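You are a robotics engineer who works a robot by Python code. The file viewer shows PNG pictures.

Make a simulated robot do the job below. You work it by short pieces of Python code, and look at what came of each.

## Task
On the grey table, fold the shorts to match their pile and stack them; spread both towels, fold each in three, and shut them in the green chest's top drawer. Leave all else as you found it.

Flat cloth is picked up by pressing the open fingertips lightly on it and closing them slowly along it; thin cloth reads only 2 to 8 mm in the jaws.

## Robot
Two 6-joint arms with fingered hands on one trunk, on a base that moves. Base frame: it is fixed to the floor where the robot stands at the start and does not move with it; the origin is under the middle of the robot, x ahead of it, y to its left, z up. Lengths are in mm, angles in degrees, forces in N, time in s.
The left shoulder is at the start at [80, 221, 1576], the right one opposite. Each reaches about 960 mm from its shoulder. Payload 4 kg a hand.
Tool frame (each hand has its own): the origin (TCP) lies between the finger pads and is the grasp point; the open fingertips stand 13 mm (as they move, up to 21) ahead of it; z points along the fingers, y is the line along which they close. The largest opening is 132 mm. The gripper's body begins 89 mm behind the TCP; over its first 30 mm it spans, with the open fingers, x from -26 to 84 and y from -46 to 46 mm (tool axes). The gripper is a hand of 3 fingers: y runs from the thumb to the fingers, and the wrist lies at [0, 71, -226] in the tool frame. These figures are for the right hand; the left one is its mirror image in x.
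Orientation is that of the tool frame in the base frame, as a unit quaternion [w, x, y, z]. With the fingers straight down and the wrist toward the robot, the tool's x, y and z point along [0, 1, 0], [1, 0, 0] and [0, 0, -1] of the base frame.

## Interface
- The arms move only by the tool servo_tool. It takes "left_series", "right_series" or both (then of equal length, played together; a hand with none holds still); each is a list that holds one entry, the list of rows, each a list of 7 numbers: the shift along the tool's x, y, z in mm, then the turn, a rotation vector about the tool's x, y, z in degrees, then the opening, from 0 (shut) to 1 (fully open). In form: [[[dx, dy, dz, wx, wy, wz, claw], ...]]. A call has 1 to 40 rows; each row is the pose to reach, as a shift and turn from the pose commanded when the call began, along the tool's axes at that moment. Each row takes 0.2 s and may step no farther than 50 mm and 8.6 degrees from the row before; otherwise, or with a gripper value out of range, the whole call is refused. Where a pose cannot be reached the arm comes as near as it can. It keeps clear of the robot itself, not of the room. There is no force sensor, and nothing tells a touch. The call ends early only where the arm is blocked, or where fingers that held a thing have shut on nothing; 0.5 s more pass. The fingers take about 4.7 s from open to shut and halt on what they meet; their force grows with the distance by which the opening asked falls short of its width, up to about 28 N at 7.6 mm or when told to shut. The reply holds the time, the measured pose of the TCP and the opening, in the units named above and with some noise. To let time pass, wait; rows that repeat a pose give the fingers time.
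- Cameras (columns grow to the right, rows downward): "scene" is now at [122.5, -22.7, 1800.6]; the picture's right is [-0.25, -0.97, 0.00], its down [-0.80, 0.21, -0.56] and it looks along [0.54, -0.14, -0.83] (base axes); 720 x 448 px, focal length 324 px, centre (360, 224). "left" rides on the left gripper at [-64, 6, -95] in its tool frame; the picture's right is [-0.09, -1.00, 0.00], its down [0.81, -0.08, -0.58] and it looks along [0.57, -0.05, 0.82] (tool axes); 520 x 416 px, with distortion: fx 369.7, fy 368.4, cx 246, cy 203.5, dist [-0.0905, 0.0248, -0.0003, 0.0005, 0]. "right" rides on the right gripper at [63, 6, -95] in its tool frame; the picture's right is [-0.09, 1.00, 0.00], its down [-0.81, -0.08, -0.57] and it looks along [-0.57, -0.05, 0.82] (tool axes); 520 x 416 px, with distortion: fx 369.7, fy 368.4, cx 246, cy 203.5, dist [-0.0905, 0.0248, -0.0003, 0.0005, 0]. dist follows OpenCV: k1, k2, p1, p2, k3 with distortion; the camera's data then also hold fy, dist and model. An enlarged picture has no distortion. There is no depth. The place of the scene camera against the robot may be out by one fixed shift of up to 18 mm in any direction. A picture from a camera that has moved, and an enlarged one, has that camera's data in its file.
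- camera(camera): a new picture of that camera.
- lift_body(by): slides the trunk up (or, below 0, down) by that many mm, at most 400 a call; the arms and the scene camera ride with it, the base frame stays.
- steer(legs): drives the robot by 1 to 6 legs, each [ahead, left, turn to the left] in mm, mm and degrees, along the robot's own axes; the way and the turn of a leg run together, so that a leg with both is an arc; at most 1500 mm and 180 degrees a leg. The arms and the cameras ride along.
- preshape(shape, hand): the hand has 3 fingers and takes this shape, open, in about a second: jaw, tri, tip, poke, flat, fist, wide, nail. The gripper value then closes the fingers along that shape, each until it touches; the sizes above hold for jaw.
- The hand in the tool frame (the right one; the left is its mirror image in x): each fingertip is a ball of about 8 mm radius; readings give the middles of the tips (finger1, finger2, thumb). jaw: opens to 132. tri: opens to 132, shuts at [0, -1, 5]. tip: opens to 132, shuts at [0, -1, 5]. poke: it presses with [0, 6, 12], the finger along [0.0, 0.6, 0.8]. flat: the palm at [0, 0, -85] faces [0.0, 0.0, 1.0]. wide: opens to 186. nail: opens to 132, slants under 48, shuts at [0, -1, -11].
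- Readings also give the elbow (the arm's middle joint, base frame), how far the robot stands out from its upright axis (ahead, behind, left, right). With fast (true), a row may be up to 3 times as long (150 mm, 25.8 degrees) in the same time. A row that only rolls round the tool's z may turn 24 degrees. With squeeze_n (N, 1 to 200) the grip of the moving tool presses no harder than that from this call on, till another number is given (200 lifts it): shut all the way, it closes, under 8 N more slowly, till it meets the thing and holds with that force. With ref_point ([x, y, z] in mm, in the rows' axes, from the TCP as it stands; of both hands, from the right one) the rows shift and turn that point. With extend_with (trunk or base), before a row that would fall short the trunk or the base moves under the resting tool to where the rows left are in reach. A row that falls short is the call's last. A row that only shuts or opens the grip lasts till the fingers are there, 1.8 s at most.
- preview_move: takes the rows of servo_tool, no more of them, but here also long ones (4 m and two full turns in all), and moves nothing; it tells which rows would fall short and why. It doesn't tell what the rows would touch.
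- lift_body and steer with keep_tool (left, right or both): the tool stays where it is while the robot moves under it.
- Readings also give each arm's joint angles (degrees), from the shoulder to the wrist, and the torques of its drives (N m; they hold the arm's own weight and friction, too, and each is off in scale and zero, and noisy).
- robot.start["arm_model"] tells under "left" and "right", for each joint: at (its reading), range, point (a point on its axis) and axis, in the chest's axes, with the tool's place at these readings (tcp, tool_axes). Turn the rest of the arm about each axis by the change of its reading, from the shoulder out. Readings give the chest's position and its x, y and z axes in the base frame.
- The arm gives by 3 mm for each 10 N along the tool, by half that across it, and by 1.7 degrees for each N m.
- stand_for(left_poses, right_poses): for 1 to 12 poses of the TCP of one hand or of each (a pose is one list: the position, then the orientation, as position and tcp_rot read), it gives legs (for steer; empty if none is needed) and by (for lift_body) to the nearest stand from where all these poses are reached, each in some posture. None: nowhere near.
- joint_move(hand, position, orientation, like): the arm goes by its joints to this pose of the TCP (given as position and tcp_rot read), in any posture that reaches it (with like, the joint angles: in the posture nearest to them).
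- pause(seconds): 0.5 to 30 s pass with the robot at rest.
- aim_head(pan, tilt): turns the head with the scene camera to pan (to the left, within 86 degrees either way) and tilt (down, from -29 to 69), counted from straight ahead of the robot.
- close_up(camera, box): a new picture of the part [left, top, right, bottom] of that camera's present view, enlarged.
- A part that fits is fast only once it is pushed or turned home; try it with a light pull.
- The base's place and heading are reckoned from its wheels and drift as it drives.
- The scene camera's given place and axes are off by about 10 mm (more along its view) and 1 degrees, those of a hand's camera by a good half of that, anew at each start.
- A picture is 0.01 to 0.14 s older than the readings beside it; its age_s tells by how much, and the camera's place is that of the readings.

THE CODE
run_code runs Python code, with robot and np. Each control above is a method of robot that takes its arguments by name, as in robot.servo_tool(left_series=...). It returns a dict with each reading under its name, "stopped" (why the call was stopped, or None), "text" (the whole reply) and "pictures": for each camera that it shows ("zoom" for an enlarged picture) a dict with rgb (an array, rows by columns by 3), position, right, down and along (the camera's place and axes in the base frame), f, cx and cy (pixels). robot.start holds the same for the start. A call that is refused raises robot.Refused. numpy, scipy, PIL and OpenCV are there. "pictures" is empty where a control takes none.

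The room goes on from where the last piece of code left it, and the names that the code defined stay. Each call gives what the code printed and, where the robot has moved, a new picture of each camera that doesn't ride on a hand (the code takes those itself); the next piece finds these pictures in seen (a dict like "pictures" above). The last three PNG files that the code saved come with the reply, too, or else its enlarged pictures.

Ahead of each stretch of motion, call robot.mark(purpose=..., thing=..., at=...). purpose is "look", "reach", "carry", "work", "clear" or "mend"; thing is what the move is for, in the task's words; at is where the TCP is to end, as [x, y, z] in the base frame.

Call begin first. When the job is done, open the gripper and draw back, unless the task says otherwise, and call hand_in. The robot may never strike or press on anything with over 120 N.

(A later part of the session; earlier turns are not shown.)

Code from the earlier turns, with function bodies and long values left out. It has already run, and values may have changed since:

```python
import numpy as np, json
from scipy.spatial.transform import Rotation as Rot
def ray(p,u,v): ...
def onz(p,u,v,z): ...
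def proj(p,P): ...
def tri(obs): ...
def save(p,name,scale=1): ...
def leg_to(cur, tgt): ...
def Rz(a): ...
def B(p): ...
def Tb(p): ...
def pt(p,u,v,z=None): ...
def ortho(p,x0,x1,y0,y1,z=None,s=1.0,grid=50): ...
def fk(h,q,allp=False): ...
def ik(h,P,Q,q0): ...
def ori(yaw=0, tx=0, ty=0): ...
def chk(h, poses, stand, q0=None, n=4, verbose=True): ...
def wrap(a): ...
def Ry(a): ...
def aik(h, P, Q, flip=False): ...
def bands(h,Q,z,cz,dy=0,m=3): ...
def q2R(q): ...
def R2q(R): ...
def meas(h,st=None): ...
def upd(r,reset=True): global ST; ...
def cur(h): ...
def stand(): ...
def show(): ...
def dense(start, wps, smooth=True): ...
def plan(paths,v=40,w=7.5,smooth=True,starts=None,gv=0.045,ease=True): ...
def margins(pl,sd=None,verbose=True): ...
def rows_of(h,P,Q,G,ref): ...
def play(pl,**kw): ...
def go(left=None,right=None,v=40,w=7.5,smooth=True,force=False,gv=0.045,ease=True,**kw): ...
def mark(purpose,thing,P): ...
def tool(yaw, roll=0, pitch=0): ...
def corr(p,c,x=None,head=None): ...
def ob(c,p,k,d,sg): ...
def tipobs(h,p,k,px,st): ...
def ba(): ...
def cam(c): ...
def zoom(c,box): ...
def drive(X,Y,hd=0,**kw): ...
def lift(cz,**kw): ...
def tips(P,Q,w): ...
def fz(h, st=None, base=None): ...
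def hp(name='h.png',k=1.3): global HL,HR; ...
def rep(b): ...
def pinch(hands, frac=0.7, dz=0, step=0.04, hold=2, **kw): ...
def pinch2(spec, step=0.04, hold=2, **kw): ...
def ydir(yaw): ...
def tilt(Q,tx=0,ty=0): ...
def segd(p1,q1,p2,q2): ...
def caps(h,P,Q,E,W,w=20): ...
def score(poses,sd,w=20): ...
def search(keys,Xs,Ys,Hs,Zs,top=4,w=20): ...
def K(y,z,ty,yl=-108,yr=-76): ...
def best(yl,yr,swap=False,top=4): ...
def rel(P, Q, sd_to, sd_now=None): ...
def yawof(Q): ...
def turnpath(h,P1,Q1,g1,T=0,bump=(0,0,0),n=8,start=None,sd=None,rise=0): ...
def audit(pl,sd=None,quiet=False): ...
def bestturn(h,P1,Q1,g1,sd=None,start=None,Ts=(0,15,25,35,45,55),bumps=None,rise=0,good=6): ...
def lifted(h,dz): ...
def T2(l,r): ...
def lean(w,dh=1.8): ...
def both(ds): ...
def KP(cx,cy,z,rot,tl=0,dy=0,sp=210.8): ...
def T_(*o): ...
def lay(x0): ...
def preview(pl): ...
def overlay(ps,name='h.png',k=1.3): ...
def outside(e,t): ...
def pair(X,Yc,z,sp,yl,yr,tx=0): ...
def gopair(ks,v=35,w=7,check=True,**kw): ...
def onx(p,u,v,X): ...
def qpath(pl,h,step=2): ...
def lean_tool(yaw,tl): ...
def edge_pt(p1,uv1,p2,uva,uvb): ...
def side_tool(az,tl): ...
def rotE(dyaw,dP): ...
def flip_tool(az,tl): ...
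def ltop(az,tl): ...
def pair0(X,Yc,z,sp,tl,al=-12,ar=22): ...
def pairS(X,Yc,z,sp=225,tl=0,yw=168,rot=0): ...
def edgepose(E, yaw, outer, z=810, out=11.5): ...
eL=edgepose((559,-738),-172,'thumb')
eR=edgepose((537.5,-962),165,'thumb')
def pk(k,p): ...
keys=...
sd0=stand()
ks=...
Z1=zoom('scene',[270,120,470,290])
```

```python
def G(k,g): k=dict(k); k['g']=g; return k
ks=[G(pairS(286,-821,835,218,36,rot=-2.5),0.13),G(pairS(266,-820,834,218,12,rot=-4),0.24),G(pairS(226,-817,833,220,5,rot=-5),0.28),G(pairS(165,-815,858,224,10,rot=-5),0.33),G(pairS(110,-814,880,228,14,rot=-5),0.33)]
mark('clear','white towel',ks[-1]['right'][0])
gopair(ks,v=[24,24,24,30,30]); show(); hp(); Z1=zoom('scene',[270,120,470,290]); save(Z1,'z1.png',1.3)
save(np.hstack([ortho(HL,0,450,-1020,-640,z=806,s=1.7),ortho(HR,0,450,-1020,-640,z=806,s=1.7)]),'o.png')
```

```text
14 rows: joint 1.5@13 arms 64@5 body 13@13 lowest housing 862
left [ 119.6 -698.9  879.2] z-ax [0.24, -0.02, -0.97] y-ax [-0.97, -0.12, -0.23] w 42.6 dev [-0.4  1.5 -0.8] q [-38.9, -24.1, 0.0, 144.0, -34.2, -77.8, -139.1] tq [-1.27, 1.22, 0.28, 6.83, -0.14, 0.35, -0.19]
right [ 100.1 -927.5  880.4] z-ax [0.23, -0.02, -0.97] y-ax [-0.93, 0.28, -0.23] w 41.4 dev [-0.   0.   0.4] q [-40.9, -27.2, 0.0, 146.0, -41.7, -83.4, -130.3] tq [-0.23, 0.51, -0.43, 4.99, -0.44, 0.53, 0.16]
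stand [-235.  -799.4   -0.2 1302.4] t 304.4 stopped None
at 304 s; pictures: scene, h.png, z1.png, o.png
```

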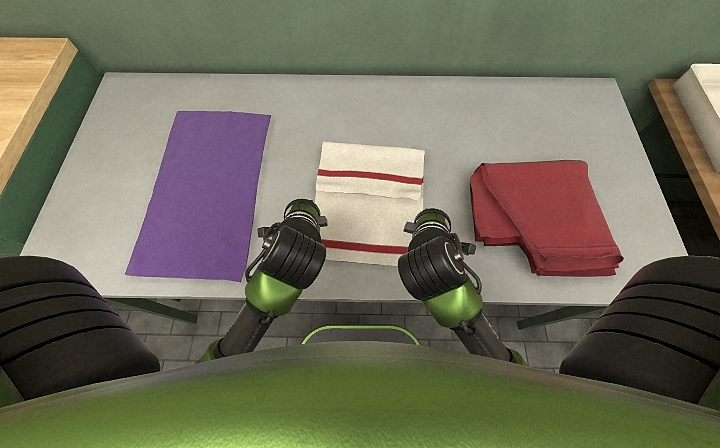

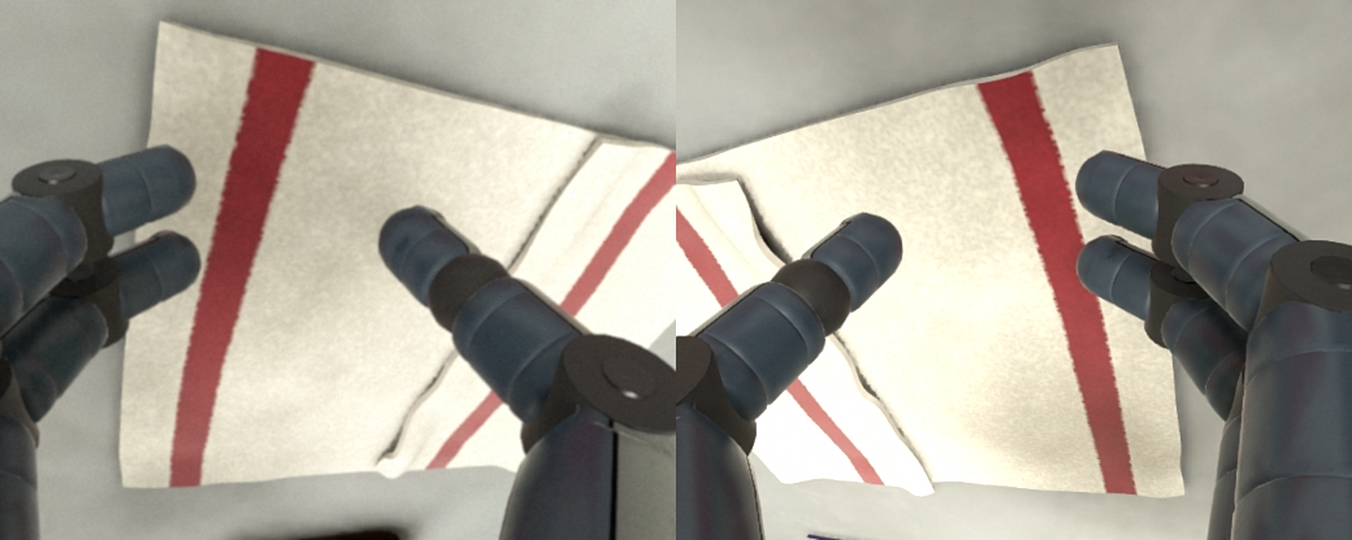

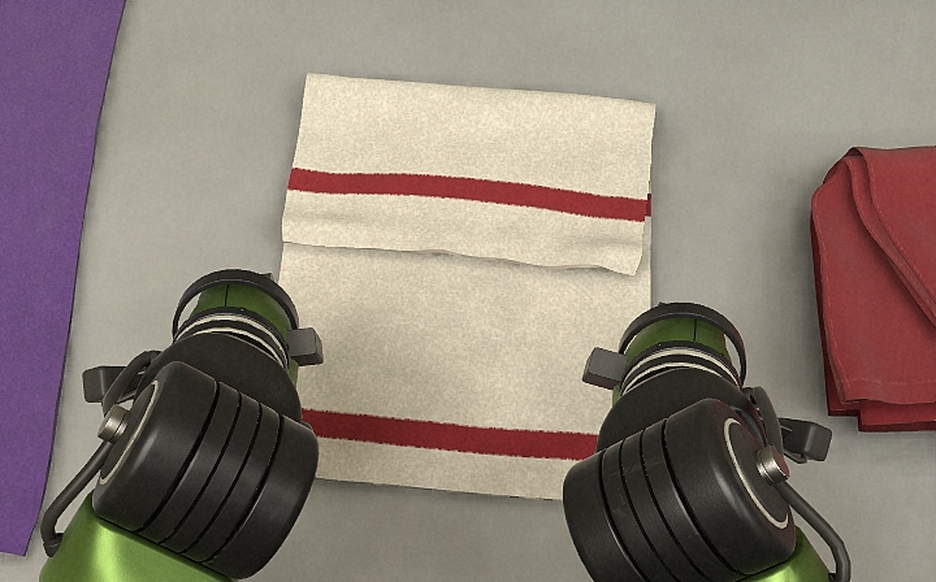

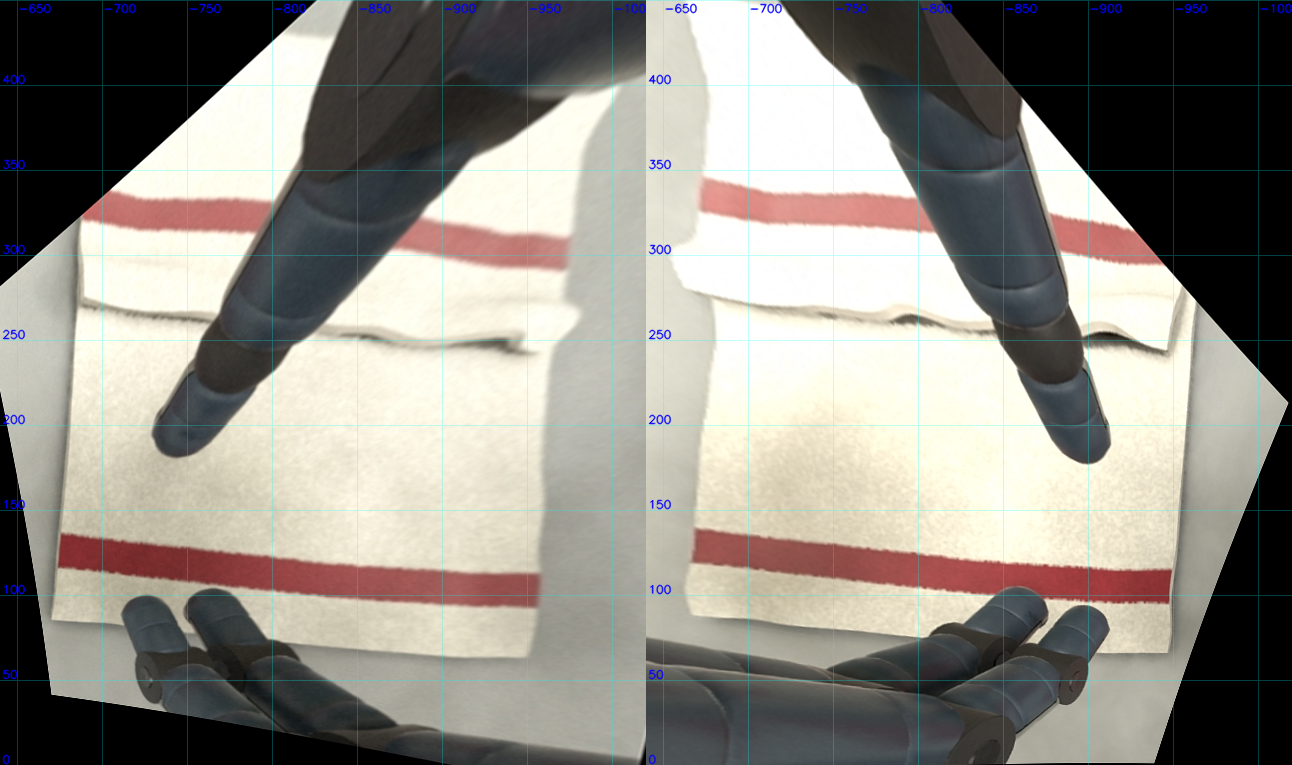

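```python
eL=edgepose((83.5,-696),-173,'fingers'); eR=edgepose((66,-923),164,'fingers'); print(eL[0],eR[0])
k2=[G(pairS(118,-811,850,226,4,rot=-4.5),0),G(pairS(170,-816,898,226,2,rot=-5),0),G(pairS(240,-822,918,226,-5,rot=-5),0),G(pairS(305,-827,895,226,-20,rot=-5),0),G(pairS(348,-831,860,226,-32,rot=-5.3),0),G(pairS(362,-832,840,226,-36,rot=-5.3),0)]
plf=plan({h:[(*k_[h],0) for k_ in k2] for h in('left','right')},starts={'left':(eL[0]+[11,0,0],eL[1],0),'right':(eR[0]+[11,0,0],eR[1],0)},v=28); o=audit(plf); print(o[:,0].round(0))
if o[:,0].min()>1:
    mark('reach','white towel',eR[0])
    gopair([{'left':(eL[0]+[2,0,26],tilt(eL[1],4)),'right':(eR[0]+[2,0,26],tilt(eR[1],4)),'g':0.33},{'left':eL,'right':eR,'g':0.33}],v=[25,14]); show()
    mark('work','white towel',eR[0]-11*ydir(164))
    pinch2({h:dict(frac=-0.6,dh=-2,dz=0) for h in('left','right')}); show(); hp()
```

```text
[ 101.4 -693.8  810. ] [  83.3 -928.   810. ]
14 rows: joint 6.8@2 arms 72@2 body 22@0 lowest housing 877
[11.  8.  7.  7.  8. 12. 13. 10.  8.  8.  8. 10. 10. 10.]
6 rows: joint 2.2@0 arms 76@0 body 14@0 lowest housing 868
left [ 101.5 -692.   815.3] z-ax [0.04, 0.0, -1.0] y-ax [-0.99, -0.12, -0.04] w 43.7 dev [0.1 1.8 5.3] q [-34.2, -23.4, 0.0, 135.6, -26.4, -79.0, -141.9] tq [-1.08, -1.08, 0.23, 1.41, 0.82, -0.36, -0.06]
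right [  82.4 -927.6  815.3] z-ax [0.03, -0.01, -1.0] y-ax [-0.96, 0.27, -0.03] w 43.3 dev [-0.9  0.3  5.3] q [-34.9, -26.4, 0.0, 137.6, -31.4, -82.7, -133.5] tq [-0.25, -1.48, -0.37, 1.96, 0.61, -0.26, 0.24]
stand [-236.9 -799.3   -0.2 1302.9] t 306.1 stopped None
left [ 111.1 -691.9  812.5] z-ax [0.08, 0.0, -1.0] y-ax [-0.99, -0.12, -0.08] w 12.2 dev [-1.4  0.6  2.5] q [-34.2, -23.6, 0.0, 134.7, -28.0, -76.2, -140.9] tq [1.0, 0.12, 0.31, 3.92, -0.37, -0.05, -0.55]
right [  92.5 -929.6  813.9] z-ax [0.07, -0.02, -1.0] y-ax [-0.96, 0.27, -0.08] w 13.3 dev [-1.7  1.4  3.9] q [-34.6, -26.6, 0.0, 136.9, -32.9, -80.0, -133.0] tq [0.93, -0.84, -0.49, 3.03, -0.48, 0.05, 0.04]
stand [-236.9 -799.3   -0.2 1302.6] t 308.5 stopped None
at 309 s; pictures: scene, h.png
```

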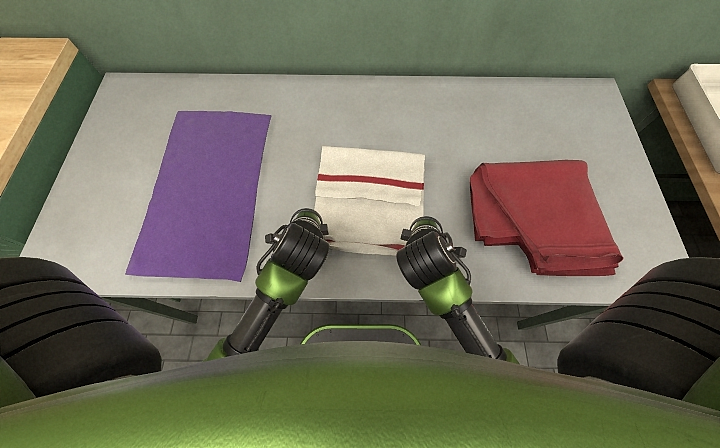

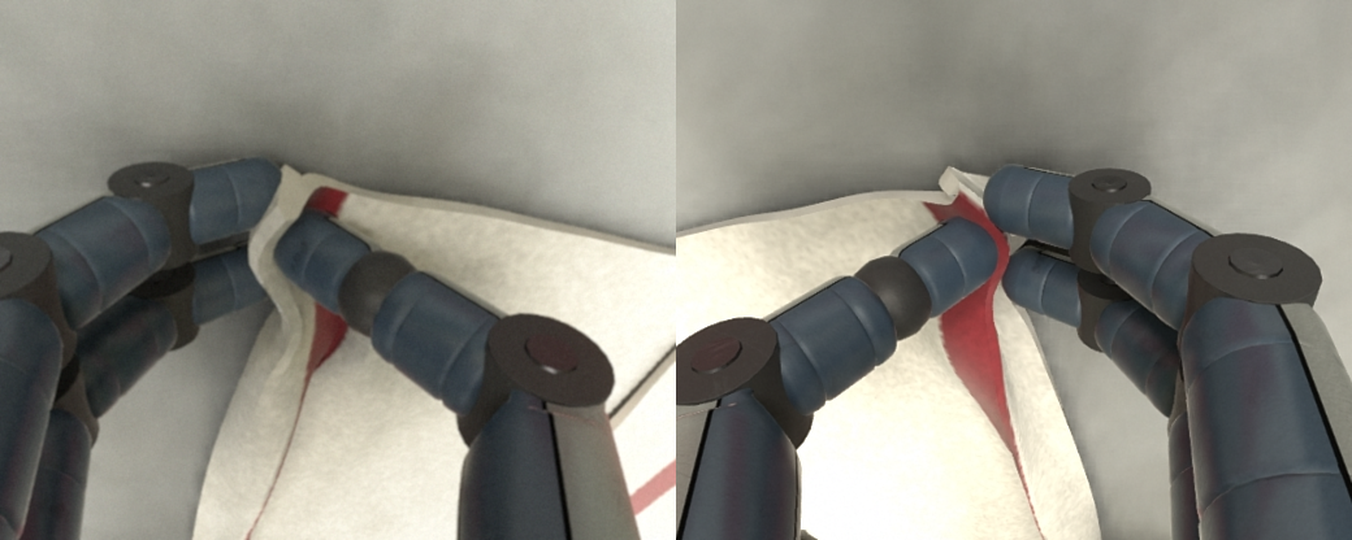

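```python
Z1=zoom('scene',[270,120,470,290]); save(ortho(Z1,50,500,-1030,-620,z=810,s=2),'o.png')
```

```text
at 309 s; pictures: o.png
```

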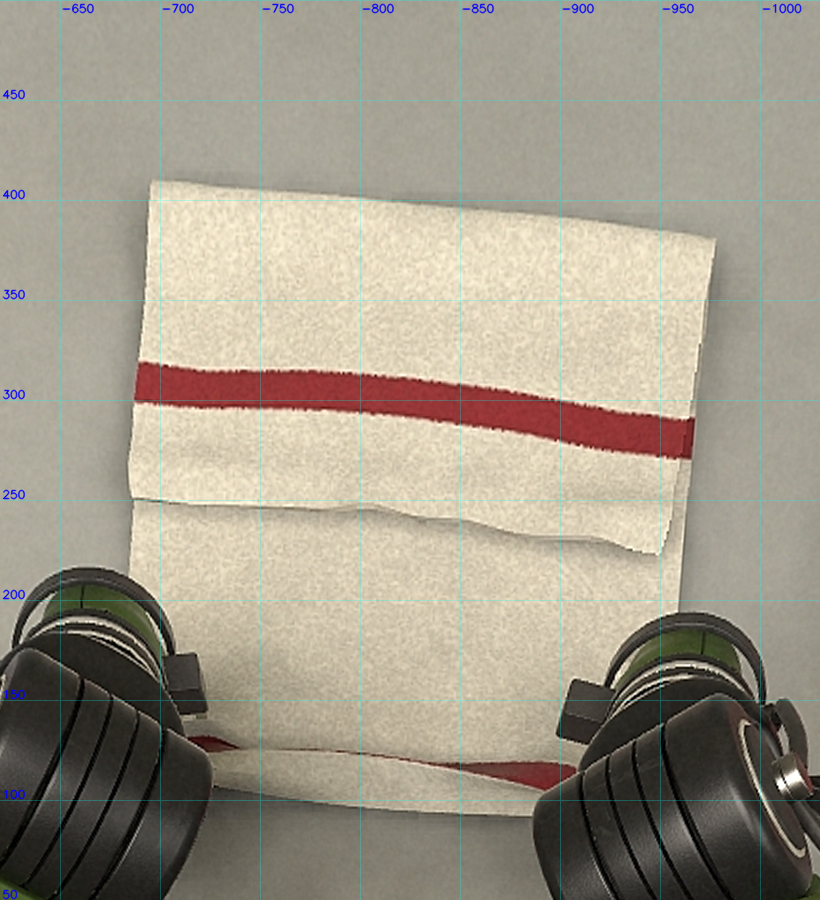

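```python
k2=[G(pairS(116,-811,848,235,4,rot=-4.8),0),G(pairS(160,-814,893,233,2,rot=-5),0),G(pairS(225,-819,914,232,-5,rot=-5.5),0),G(pairS(288,-824,893,232,-20,rot=-6),0),G(pairS(330,-827,861,232,-32,rot=-6.3),0),G(pairS(343,-828,840,232,-36,rot=-6.3),0)]
mark('work','white towel',k2[-1]['right'][0])
gopair(k2,v=[24,28,30,30,26,18]); show(); hp(); Z1=zoom('scene',[270,120,470,290]); save(Z1,'z1.png',1.3)
save(ortho(Z1,100,500,-1030,-620,z=815,s=2),'o.png')
```

```text
14 rows: joint 6.6@3 arms 78@7 body 21@0 lowest housing 875
left [ 356.4 -712.8  838.9] z-ax [-0.58, 0.07, -0.81] y-ax [-0.81, -0.11, 0.57] w 10.6 dev [ 0.7 -0.1 -1.1] q [-15.1, 38.0, 0.0, 64.0, -8.2, -99.4, -163.6] tq [-0.83, 15.04, 0.21, 7.32, 0.13, -0.21, -0.25]
right [ 330.2 -943.   839.2] z-ax [-0.59, 0.06, -0.81] y-ax [-0.76, 0.29, 0.58] w 9.1 dev [-0.1  0.3 -0.8] q [-8.6, 31.6, 0.0, 75.0, -8.8, -105.2, -158.3] tq [0.26, 12.88, -0.03, 5.1, -0.12, 0.02, 0.15]
stand [-231.3 -799.5   -0.2 1302.5] t 312.0 stopped None
at 312 s; pictures: scene, h.png, z1.png, o.png
```

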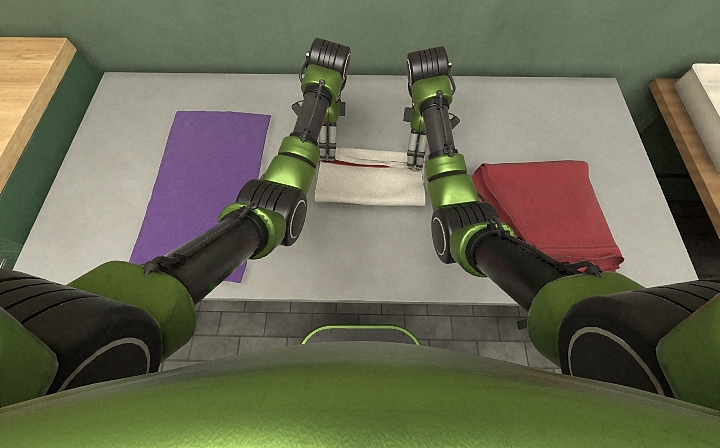

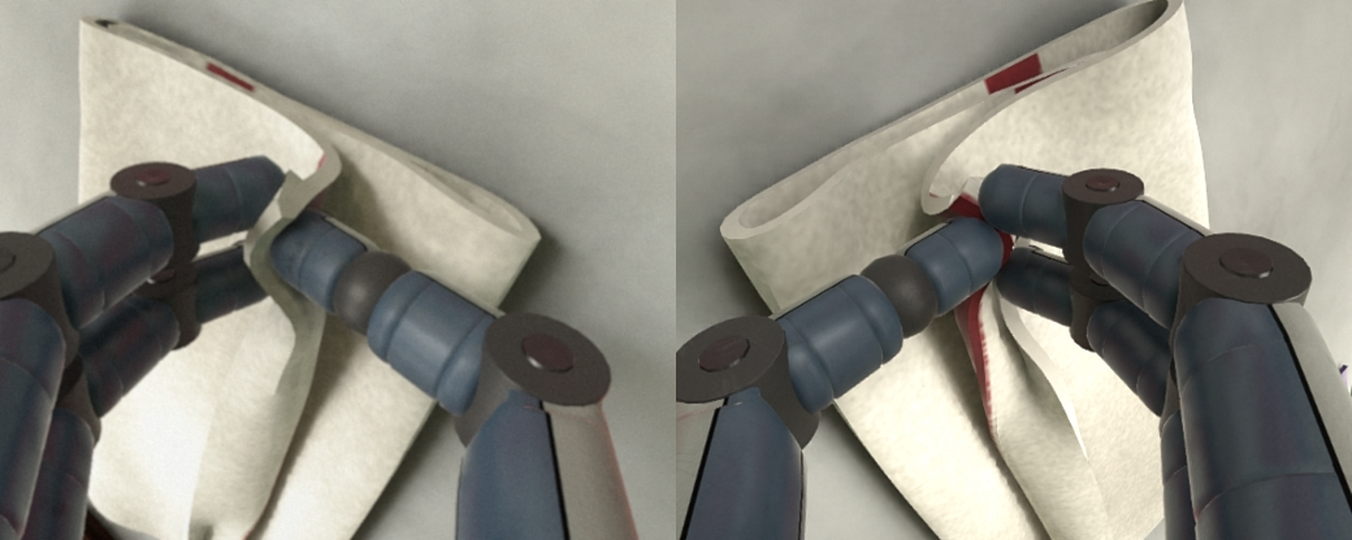

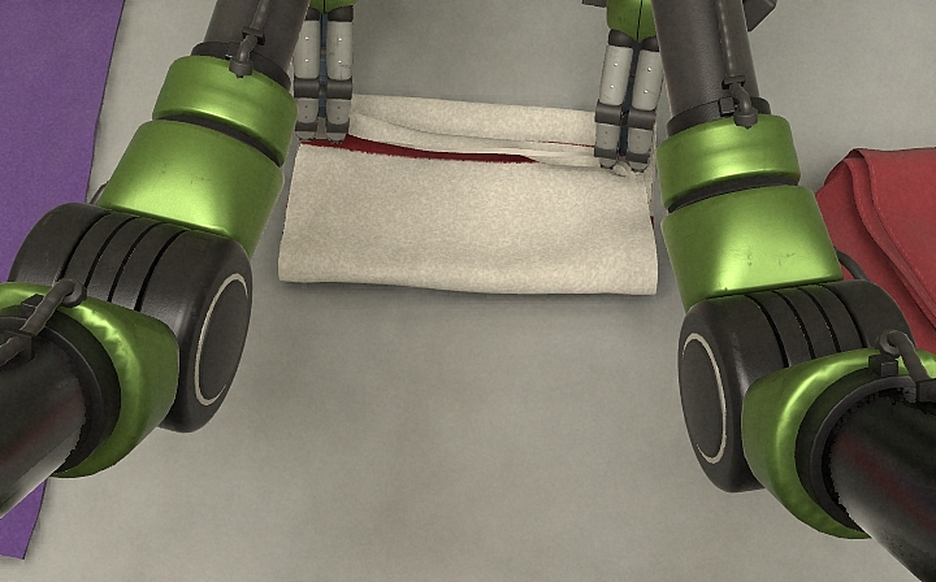

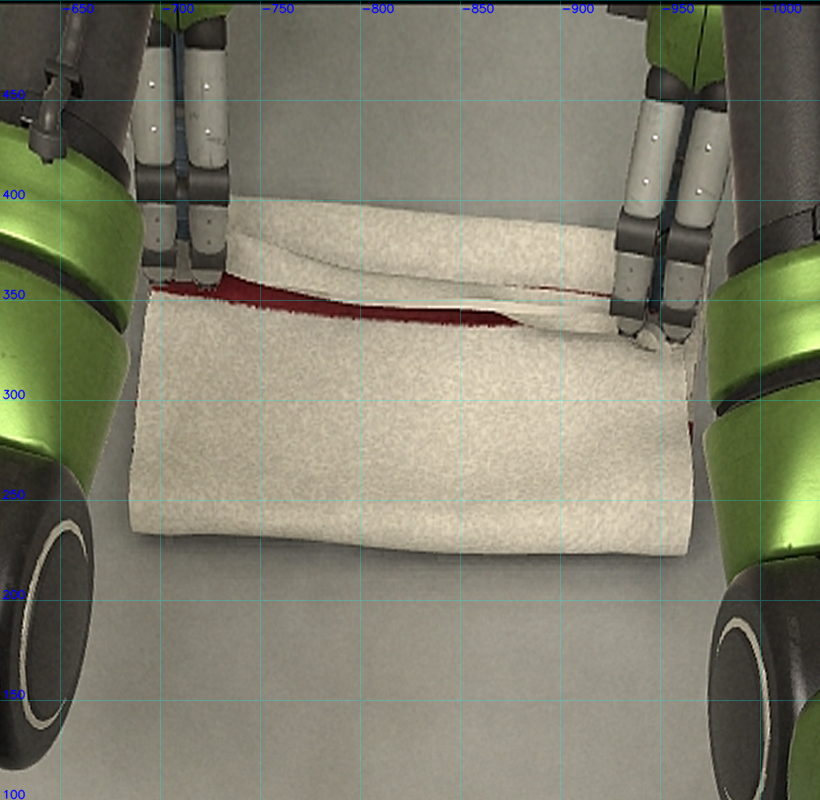

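```python
ks=[G(pairS(349,-829,843,232,-28,rot=-6.3),0.13),G(pairS(368,-831,842,232,-8,rot=-6.3),0.24),G(pairS(414,-835,841,232,-3,rot=-5),0.28),G(pairS(450,-825,862,230,0,rot=-3),0.33),G(pairS(495,-805,895,228,0,rot=-2),0.33)]
mark('clear','white towel',ks[-1]['right'][0])
gopair(ks,v=[24,24,24,30,30]); show(); hp(); Z1=zoom('scene',[270,120,470,290]); save(Z1,'z1.png',1.3)
save(ortho(Z1,150,500,-1030,-620,z=815,s=2),'o.png')
```

```text
13 rows: joint 8.8@0 arms 75@12 body 97@6 lowest housing 880
left [ 499.5 -691.3  893.6] z-ax [-0.0, -0.0, -1.0] y-ax [-0.99, -0.17, 0.0] w 42.9 dev [ 0.5 -0.2 -1.4] q [-12.0, 38.4, 0.0, 73.0, -14.3, -73.9, -158.9] tq [-0.95, 15.27, 0.34, 7.75, 0.12, 0.15, -0.28]
right [ 491.3 -917.6  893.5] z-ax [-0.01, -0.0, -1.0] y-ax [-0.97, 0.24, 0.01] w 42.9 dev [ 0.2  1.3 -1.5] q [-11.8, 37.4, 0.0, 74.9, -16.5, -76.0, -155.9] tq [0.27, 13.66, -0.58, 5.13, -0.22, 0.45, 0.08]
stand [-231.  -799.3   -0.2 1302.5] t 315.7 stopped None
at 316 s; pictures: scene, h.png, z1.png, o.png
```

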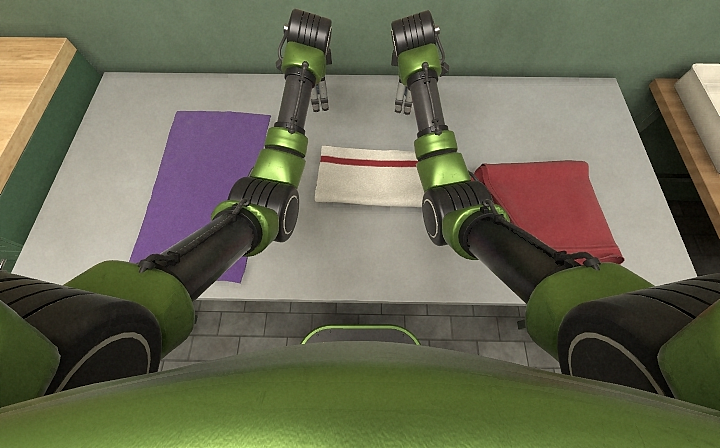

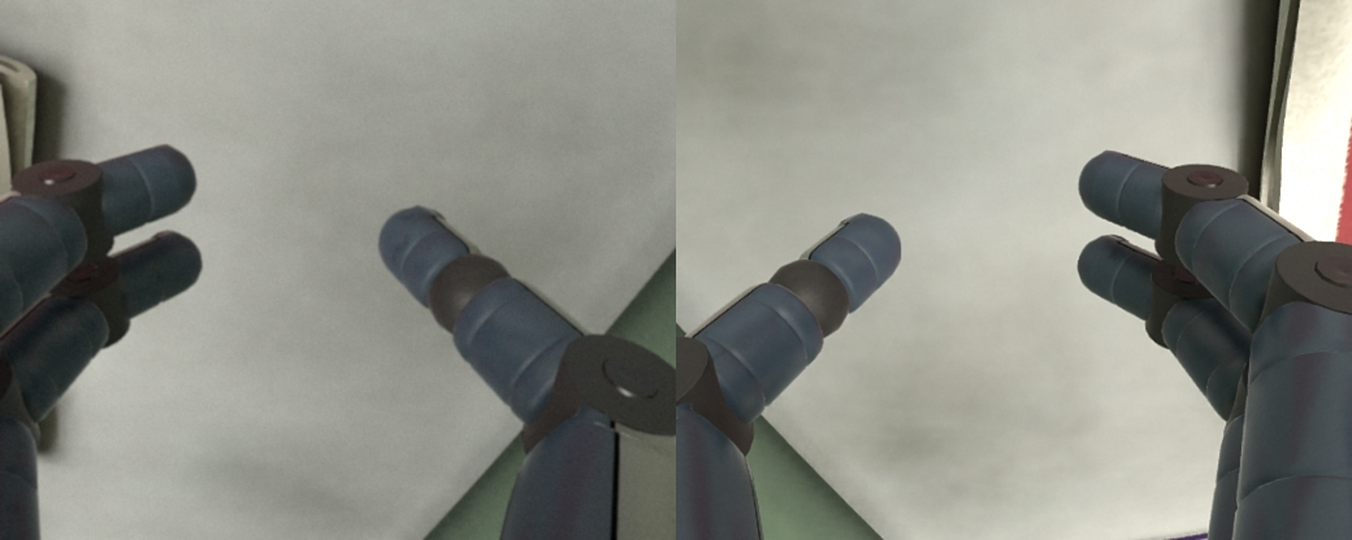

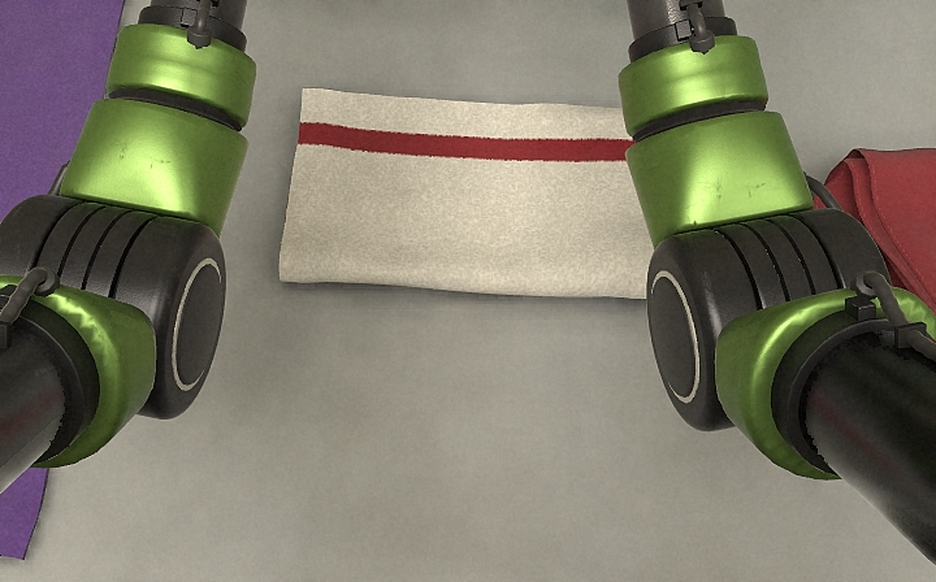

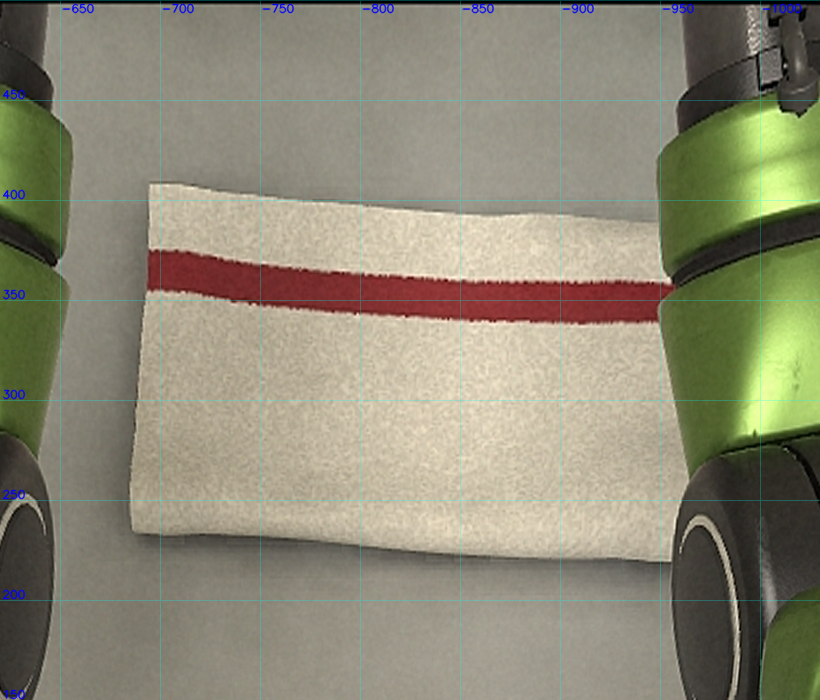

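```python
eL=edgepose((533,-279),-170,'thumb'); eR=edgepose((521,-510),166,'thumb')
nL=edgepose((38,-274),-170,'fingers'); nR=edgepose((27,-503),166,'fingers')
keys={'far':{'left':eL,'right':eR},'top':pairS(380,-392,912,220,tl=20,rot=-2),'end1':pairS(265,-391,830,220,tl=45,rot=-2),'hov':pairS(85,-390,862,228,tl=14,rot=-2),
'near':{'left':nL,'right':nR},'up':pairS(130,-390,895,228,tl=3,rot=-2),'end2':pairS(315,-392,840,228,tl=-36,rot=-2)}
for X,Z in [(-262,1302),(-268,1302),(-275,1302),(-262,1315)]:
    print(X,Z,{n:tuple(int(x) for x in score(k,(X,-390,-1,Z),30)[:3:2]) for n,k in keys.items()})
mark('reach','purple towel',(470,-508,894))
drive(-266-7,-390+1,-1); show(); hp(); Z1=zoom('scene',[270,90,470,290]); save(Z1,'z1.png',1.3)
save(np.hstack([ortho(HL,380,600,-580,-210,z=805,s=1.9),ortho(HR,380,600,-580,-210,z=805,s=1.9)]),'o.png')
```

```text
-262 1302 {'far': (17, 209), 'top': (17, 66), 'end1': (32, 24), 'hov': (4, 14), 'near': (9, 21), 'up': (7, 24), 'end2': (9, 154)}
-268 1302 {'far': (16, 216), 'top': (17, 69), 'end1': (32, 24), 'hov': (5, 19), 'near': (10, 21), 'up': (8, 25), 'end2': (9, 159)}
-275 1302 {'far': (6, 227), 'top': (17, 72), 'end1': (33, 25), 'hov': (5, 19), 'near': (11, 21), 'up': (9, 25), 'end2': (9, 164)}
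-262 1315 {'far': (17, 212), 'top': (18, 63), 'end1': (34, 24), 'hov': (6, 14), 'near': (11, 21), 'up': (9, 24), 'end2': (10, 153)}
drive [-38. 408.  -1.] None [-267.5 -388.4   -0.6 1302.5] [-272.9 -387.7    0. ]
left [ 464.1 -289.2  893.7] z-ax [-0.0, -0.0, -1.0] y-ax [-0.99, -0.16, 0.0] w 42.9 dev None q [-12.0, 38.4, 0.0, 73.1, -14.3, -73.9, -158.9] tq [-1.02, 15.65, 0.31, 7.11, 0.15, 0.26, -0.25]
right [ 453.4 -516.   894.6] z-ax [-0.01, -0.0, -1.0] y-ax [-0.97, 0.25, 0.01] w 42.9 dev None q [-11.7, 37.4, 0.0, 75.0, -16.5, -76.1, -155.9] tq [0.1, 14.49, 0.06, 5.16, -0.21, 0.42, 0.13]
stand [-267.5 -388.4   -0.6 1302.5] t 318.7 stopped None
at 319 s; pictures: scene, h.png, z1.png, o.png
```

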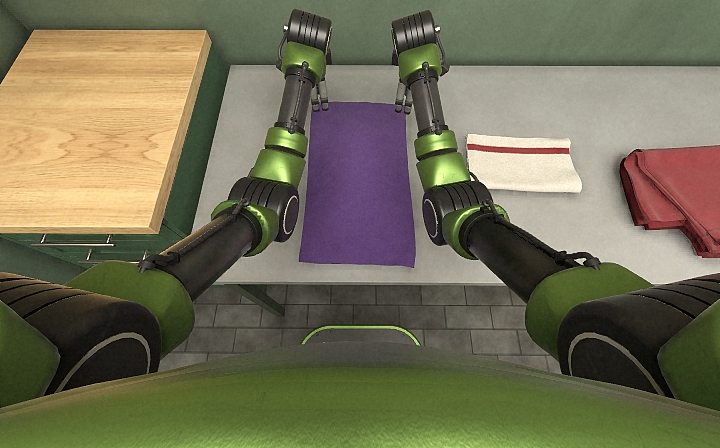

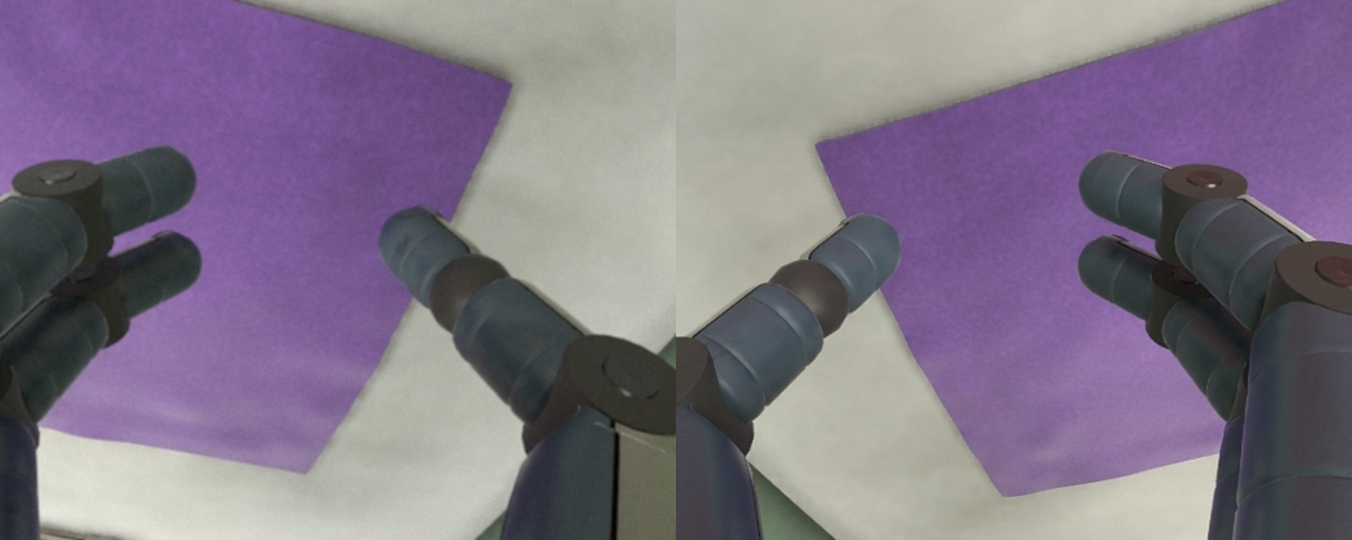

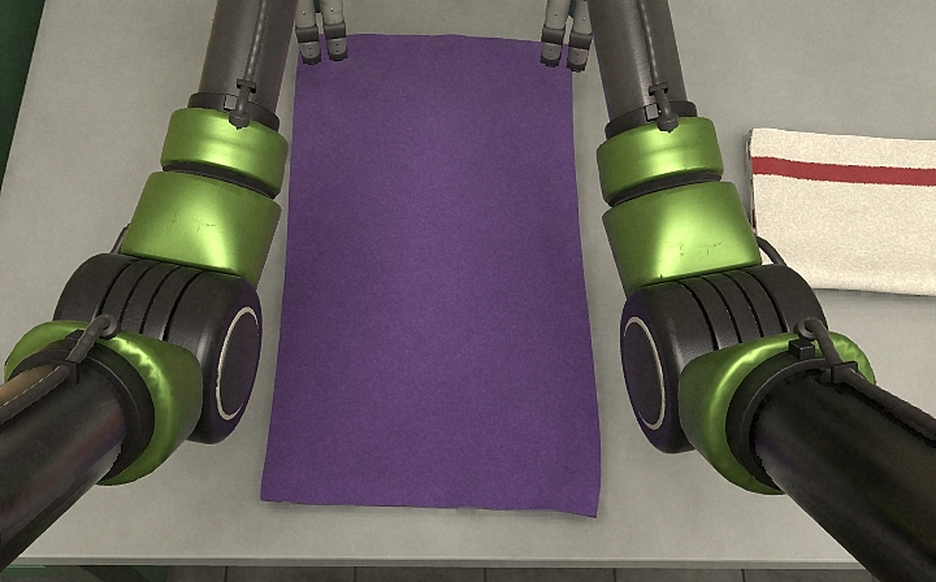

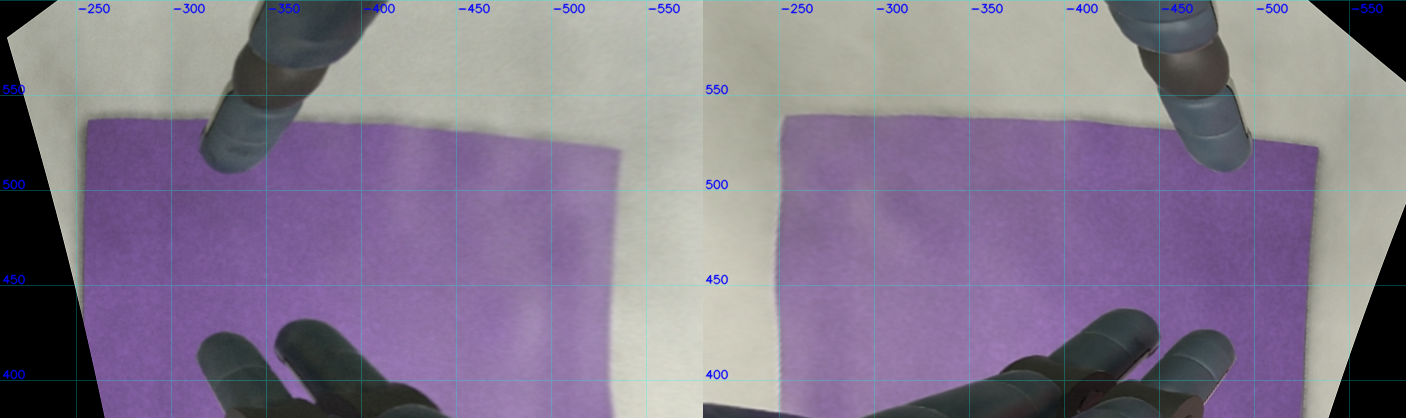

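```python
eL=edgepose((537,-280),-170,'thumb'); eR=edgepose((525,-510),166,'thumb'); print(eL[0],eR[0])
mark('reach','purple towel',eR[0])
gopair([{'left':(eL[0]+[-8,0,30],eL[1]),'right':(eR[0]+[-8,0,30],eR[1]),'g':0.33},{'left':eL,'right':eR,'g':0.33}],v=[28,14]); show()
mark('work','purple towel',eR[0]+11*ydir(166))
pinch2({h:dict(frac=0.6,dh=5,dz=0) for h in('left','right')}); show(); hp()
Z1=zoom('scene',[270,90,470,290]); save(ortho(Z1,-20,560,-600,-180,z=805,s=1.6),'o.png')
```

```text
[ 518.3 -283.3  810. ] [ 506.6 -505.4  810. ]
7 rows: joint 8.9@6 arms 74@0 body 171@0 lowest housing 868
left [ 520.6 -284.2  816. ] z-ax [-0.07, -0.01, -1.0] y-ax [-0.98, -0.17, 0.08] w 42.6 dev [ 2.3 -0.9  6. ] q [-10.0, 56.1, 0.0, 27.1, -15.6, -50.2, -152.8] tq [-0.99, 13.02, 0.26, 3.37, 0.28, 0.01, -0.14]
right [ 508.4 -506.7  816.2] z-ax [-0.07, 0.02, -1.0] y-ax [-0.97, 0.25, 0.07] w 42.6 dev [ 1.9 -1.3  6.2] q [-11.1, 52.7, 0.0, 33.7, -17.7, -54.4, -149.1] tq [-0.21, 11.38, -0.24, 2.5, 0.2, 0.23, 0.22]
stand [-270.8 -389.3   -0.7 1302.8] t 320.7 stopped None
left [ 511.1 -286.6  813.5] z-ax [-0.12, -0.03, -0.99] y-ax [-0.98, -0.17, 0.13] w 14.8 dev [ 3.9 -1.4  3.5] q [-9.9, 56.1, 0.0, 27.3, -13.7, -53.1, -153.9] tq [-0.13, 14.03, 0.28, 3.88, 0.08, -0.48, -0.39]
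right [ 499.2 -503.   813.4] z-ax [-0.13, 0.03, -0.99] y-ax [-0.96, 0.24, 0.13] w 15.6 dev [ 3.5 -0.3  3.4] q [-11.0, 53.1, 0.0, 33.3, -15.5, -57.0, -150.4] tq [-0.13, 12.99, -0.45, 2.85, -0.07, -0.14, 0.07]
stand [-268.3 -389.3   -0.7 1302.6] t 323.2 stopped None
at 323 s; pictures: scene, h.png, o.png
```

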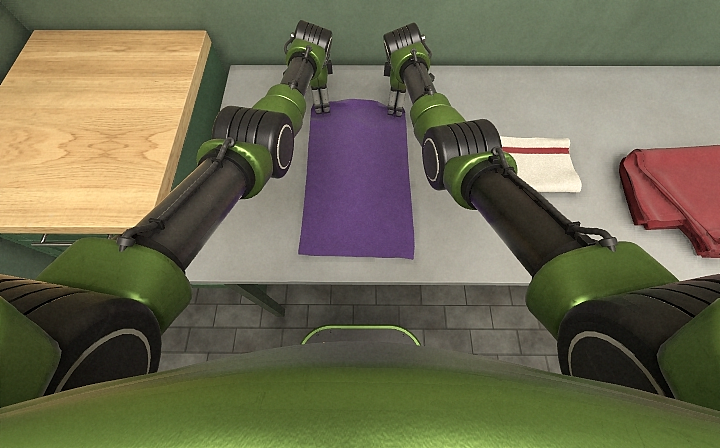

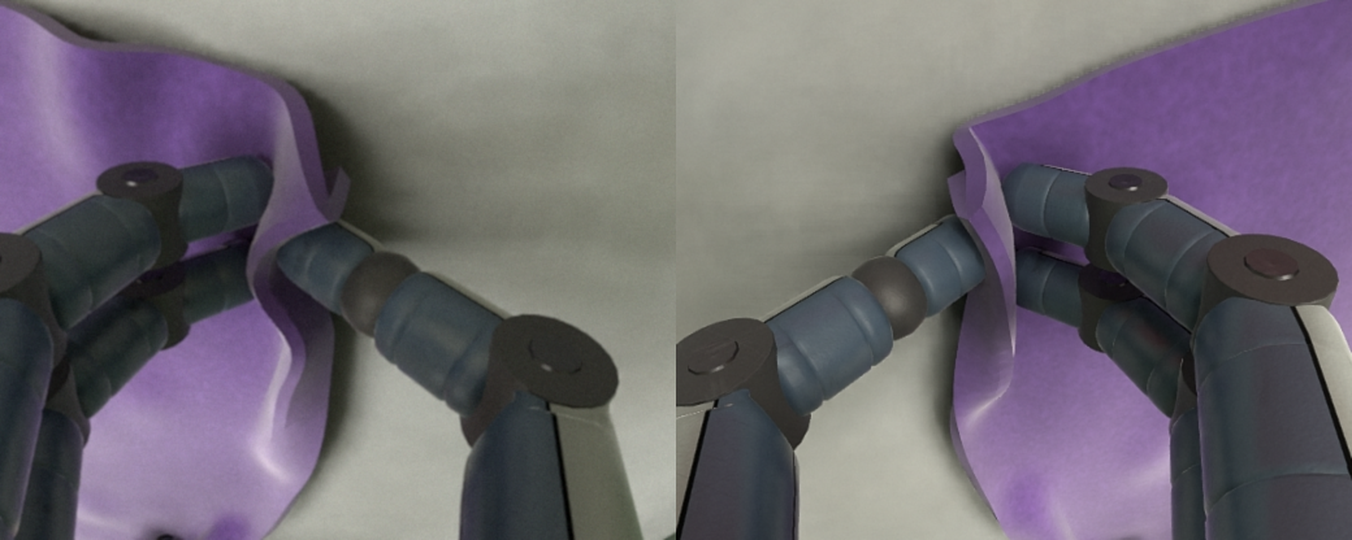

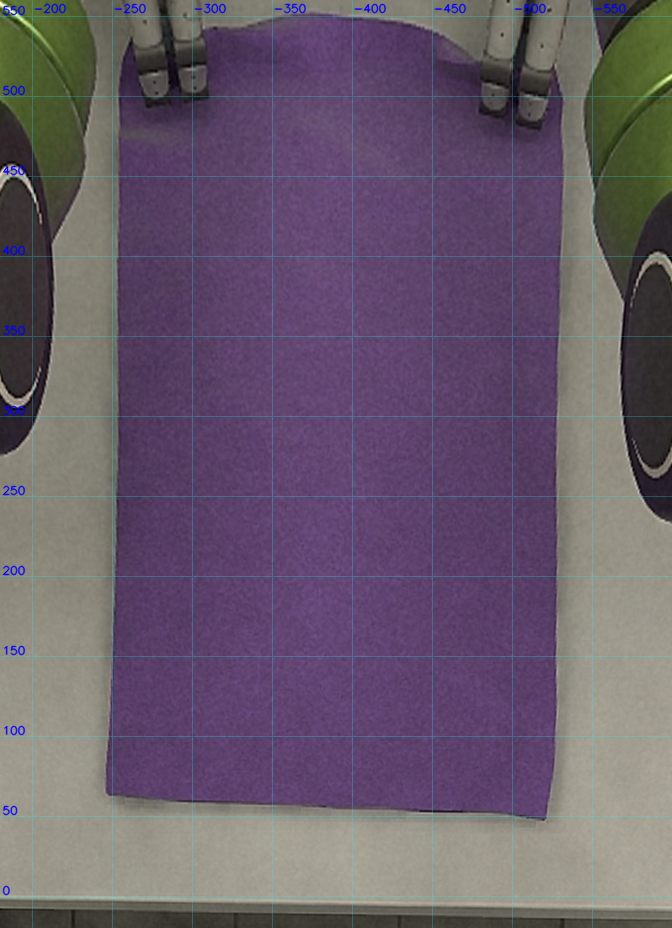

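```python
ks=[pairS(492,-394,850,218,-2,rot=-3),pairS(455,-393,893,219,8,rot=-2.5),pairS(400,-391,910,220,20,rot=-2.5),pairS(342,-390,888,220,34,rot=-2.5),pairS(300,-388,852,220,43,rot=-2.5),pairS(286,-388,832,220,45,rot=-2.5)]
for k in ks: k['g']=0
mark('work','purple towel',ks[-1]['right'][0])
gopair(ks,v=[24,28,30,30,26,18]); show(); hp(); Z1=zoom('scene',[260,110,460,280])
save(ortho(Z1,0,480,-600,-180,z=808,s=1.8),'o.png')
```

```text
13 rows: joint 14.6@3 arms 65@2 body 26@12 lowest housing 861
left [ 291.  -278.1  832.5] z-ax [0.7, -0.03, -0.71] y-ax [-0.7, -0.17, -0.69] w 13.3 dev [ 0.2 -0.   0.5] q [-22.1, -13.4, 0.0, 112.3, -63.2, -31.4, -109.4] tq [0.09, 4.3, 0.38, 7.84, -0.14, 0.18, -0.38]
right [ 281.1 -497.9  832.2] z-ax [0.7, -0.03, -0.71] y-ax [-0.68, 0.24, -0.69] w 13.3 dev [-0.1 -0.   0.2] q [-27.8, -12.4, 0.0, 111.3, -70.0, -40.0, -102.6] tq [0.38, 3.92, -0.57, 5.62, -0.48, 0.22, 0.07]
stand [-270.5 -389.2   -0.7 1302.5] t 327.0 stopped None
at 327 s; pictures: scene, h.png, o.png
```

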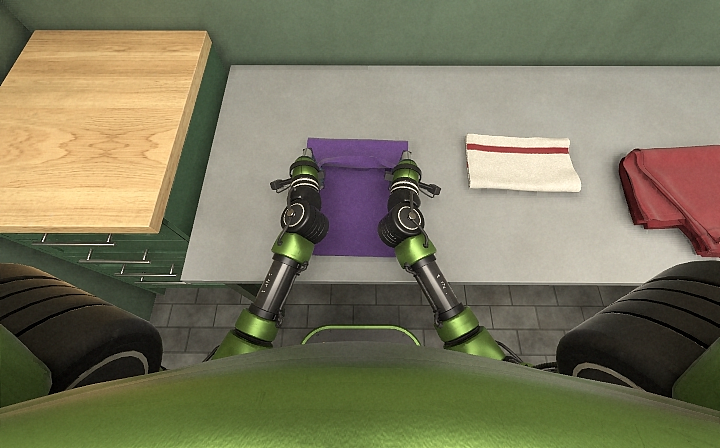

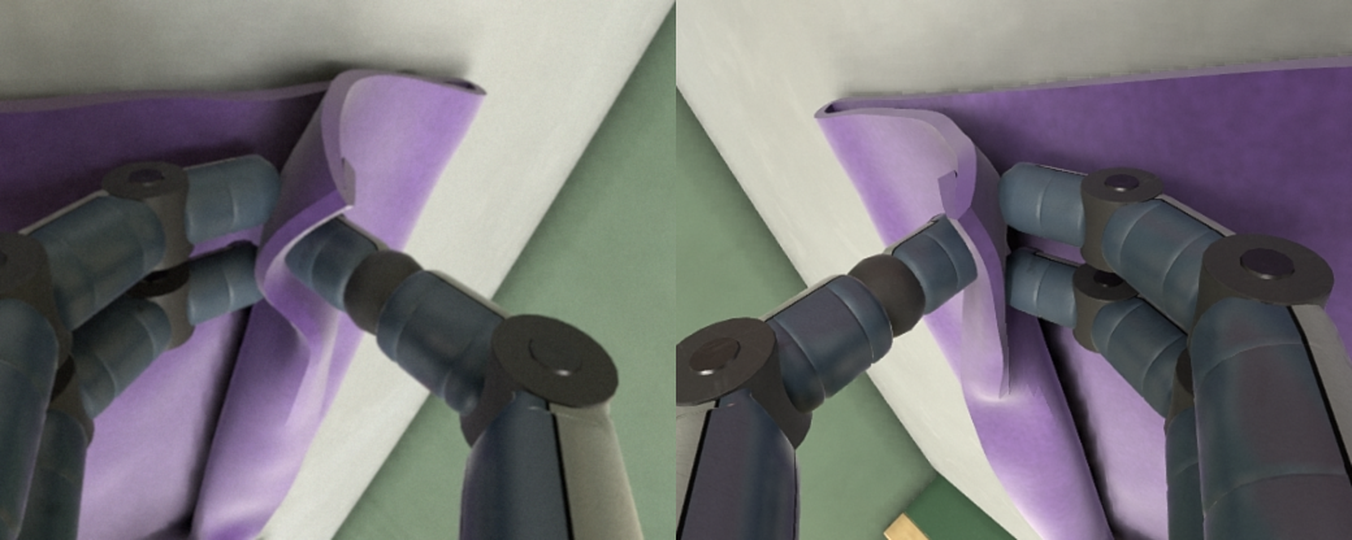

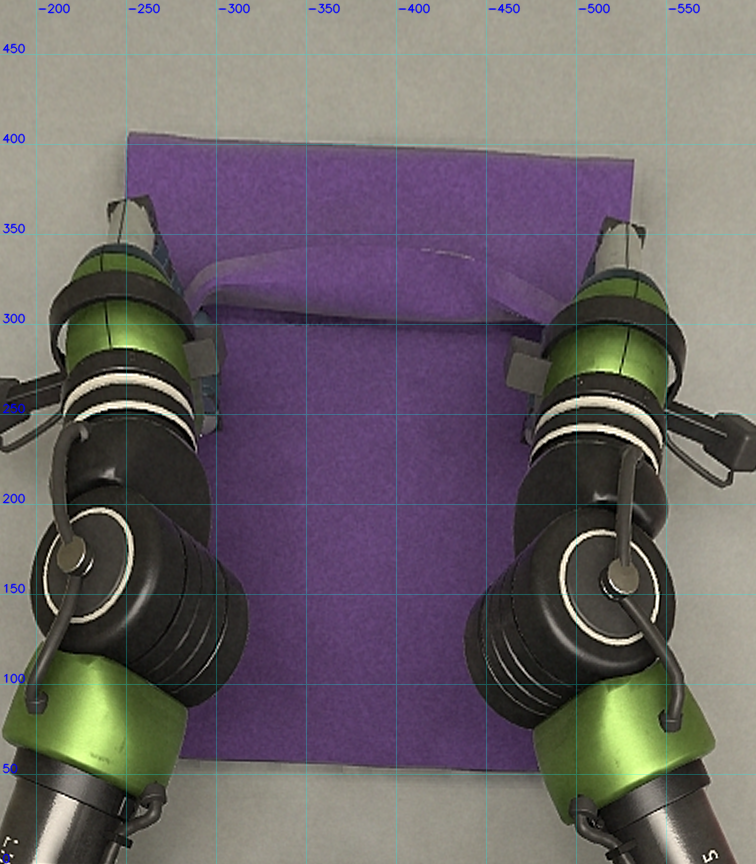

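```python
ks=[G(pairS(279,-388,835,220,36,rot=-2.5),0.13),G(pairS(258,-387,833,220,12,rot=-2.5),0.24),G(pairS(216,-386,832,222,5,rot=-2.5),0.28),G(pairS(155,-385,856,224,10,rot=-3),0.33),G(pairS(95,-384,872,228,14,rot=-3),0.33)]
mark('clear','purple towel',ks[-1]['right'][0])
gopair(ks,v=[24,24,24,30,30]); show(); hp(); Z1=zoom('scene',[260,110,460,280]); save(Z1,'z1.png',1.3)
save(np.hstack([ortho(HL,0,450,-580,-200,z=806,s=1.7),ortho(HR,0,450,-580,-200,z=806,s=1.7)]),'o.png')
```

```text
14 rows: joint 4.8@13 arms 66@5 body 17@12 lowest housing 863
left [ 100.5 -270.9  871.7] z-ax [0.24, -0.01, -0.97] y-ax [-0.96, -0.16, -0.24] w 43.7 dev [-0.4 -0.7 -0.3] q [-32.6, -24.2, 0.0, 142.6, -32.4, -74.7, -140.6] tq [-1.25, 0.55, 0.35, 6.92, -0.14, 0.38, -0.2]
right [  89.2 -497.4  870.8] z-ax [0.24, -0.01, -0.97] y-ax [-0.94, 0.26, -0.24] w 41.8 dev [ 0.2  0.5 -1.2] q [-40.2, -22.2, 0.0, 141.2, -40.0, -81.5, -131.9] tq [0.15, 1.6, -0.81, 4.74, -0.42, 0.44, 0.19]
stand [-271.3 -389.2   -0.7 1302.5] t 330.9 stopped None
at 331 s; pictures: scene, h.png, z1.png, o.png
```

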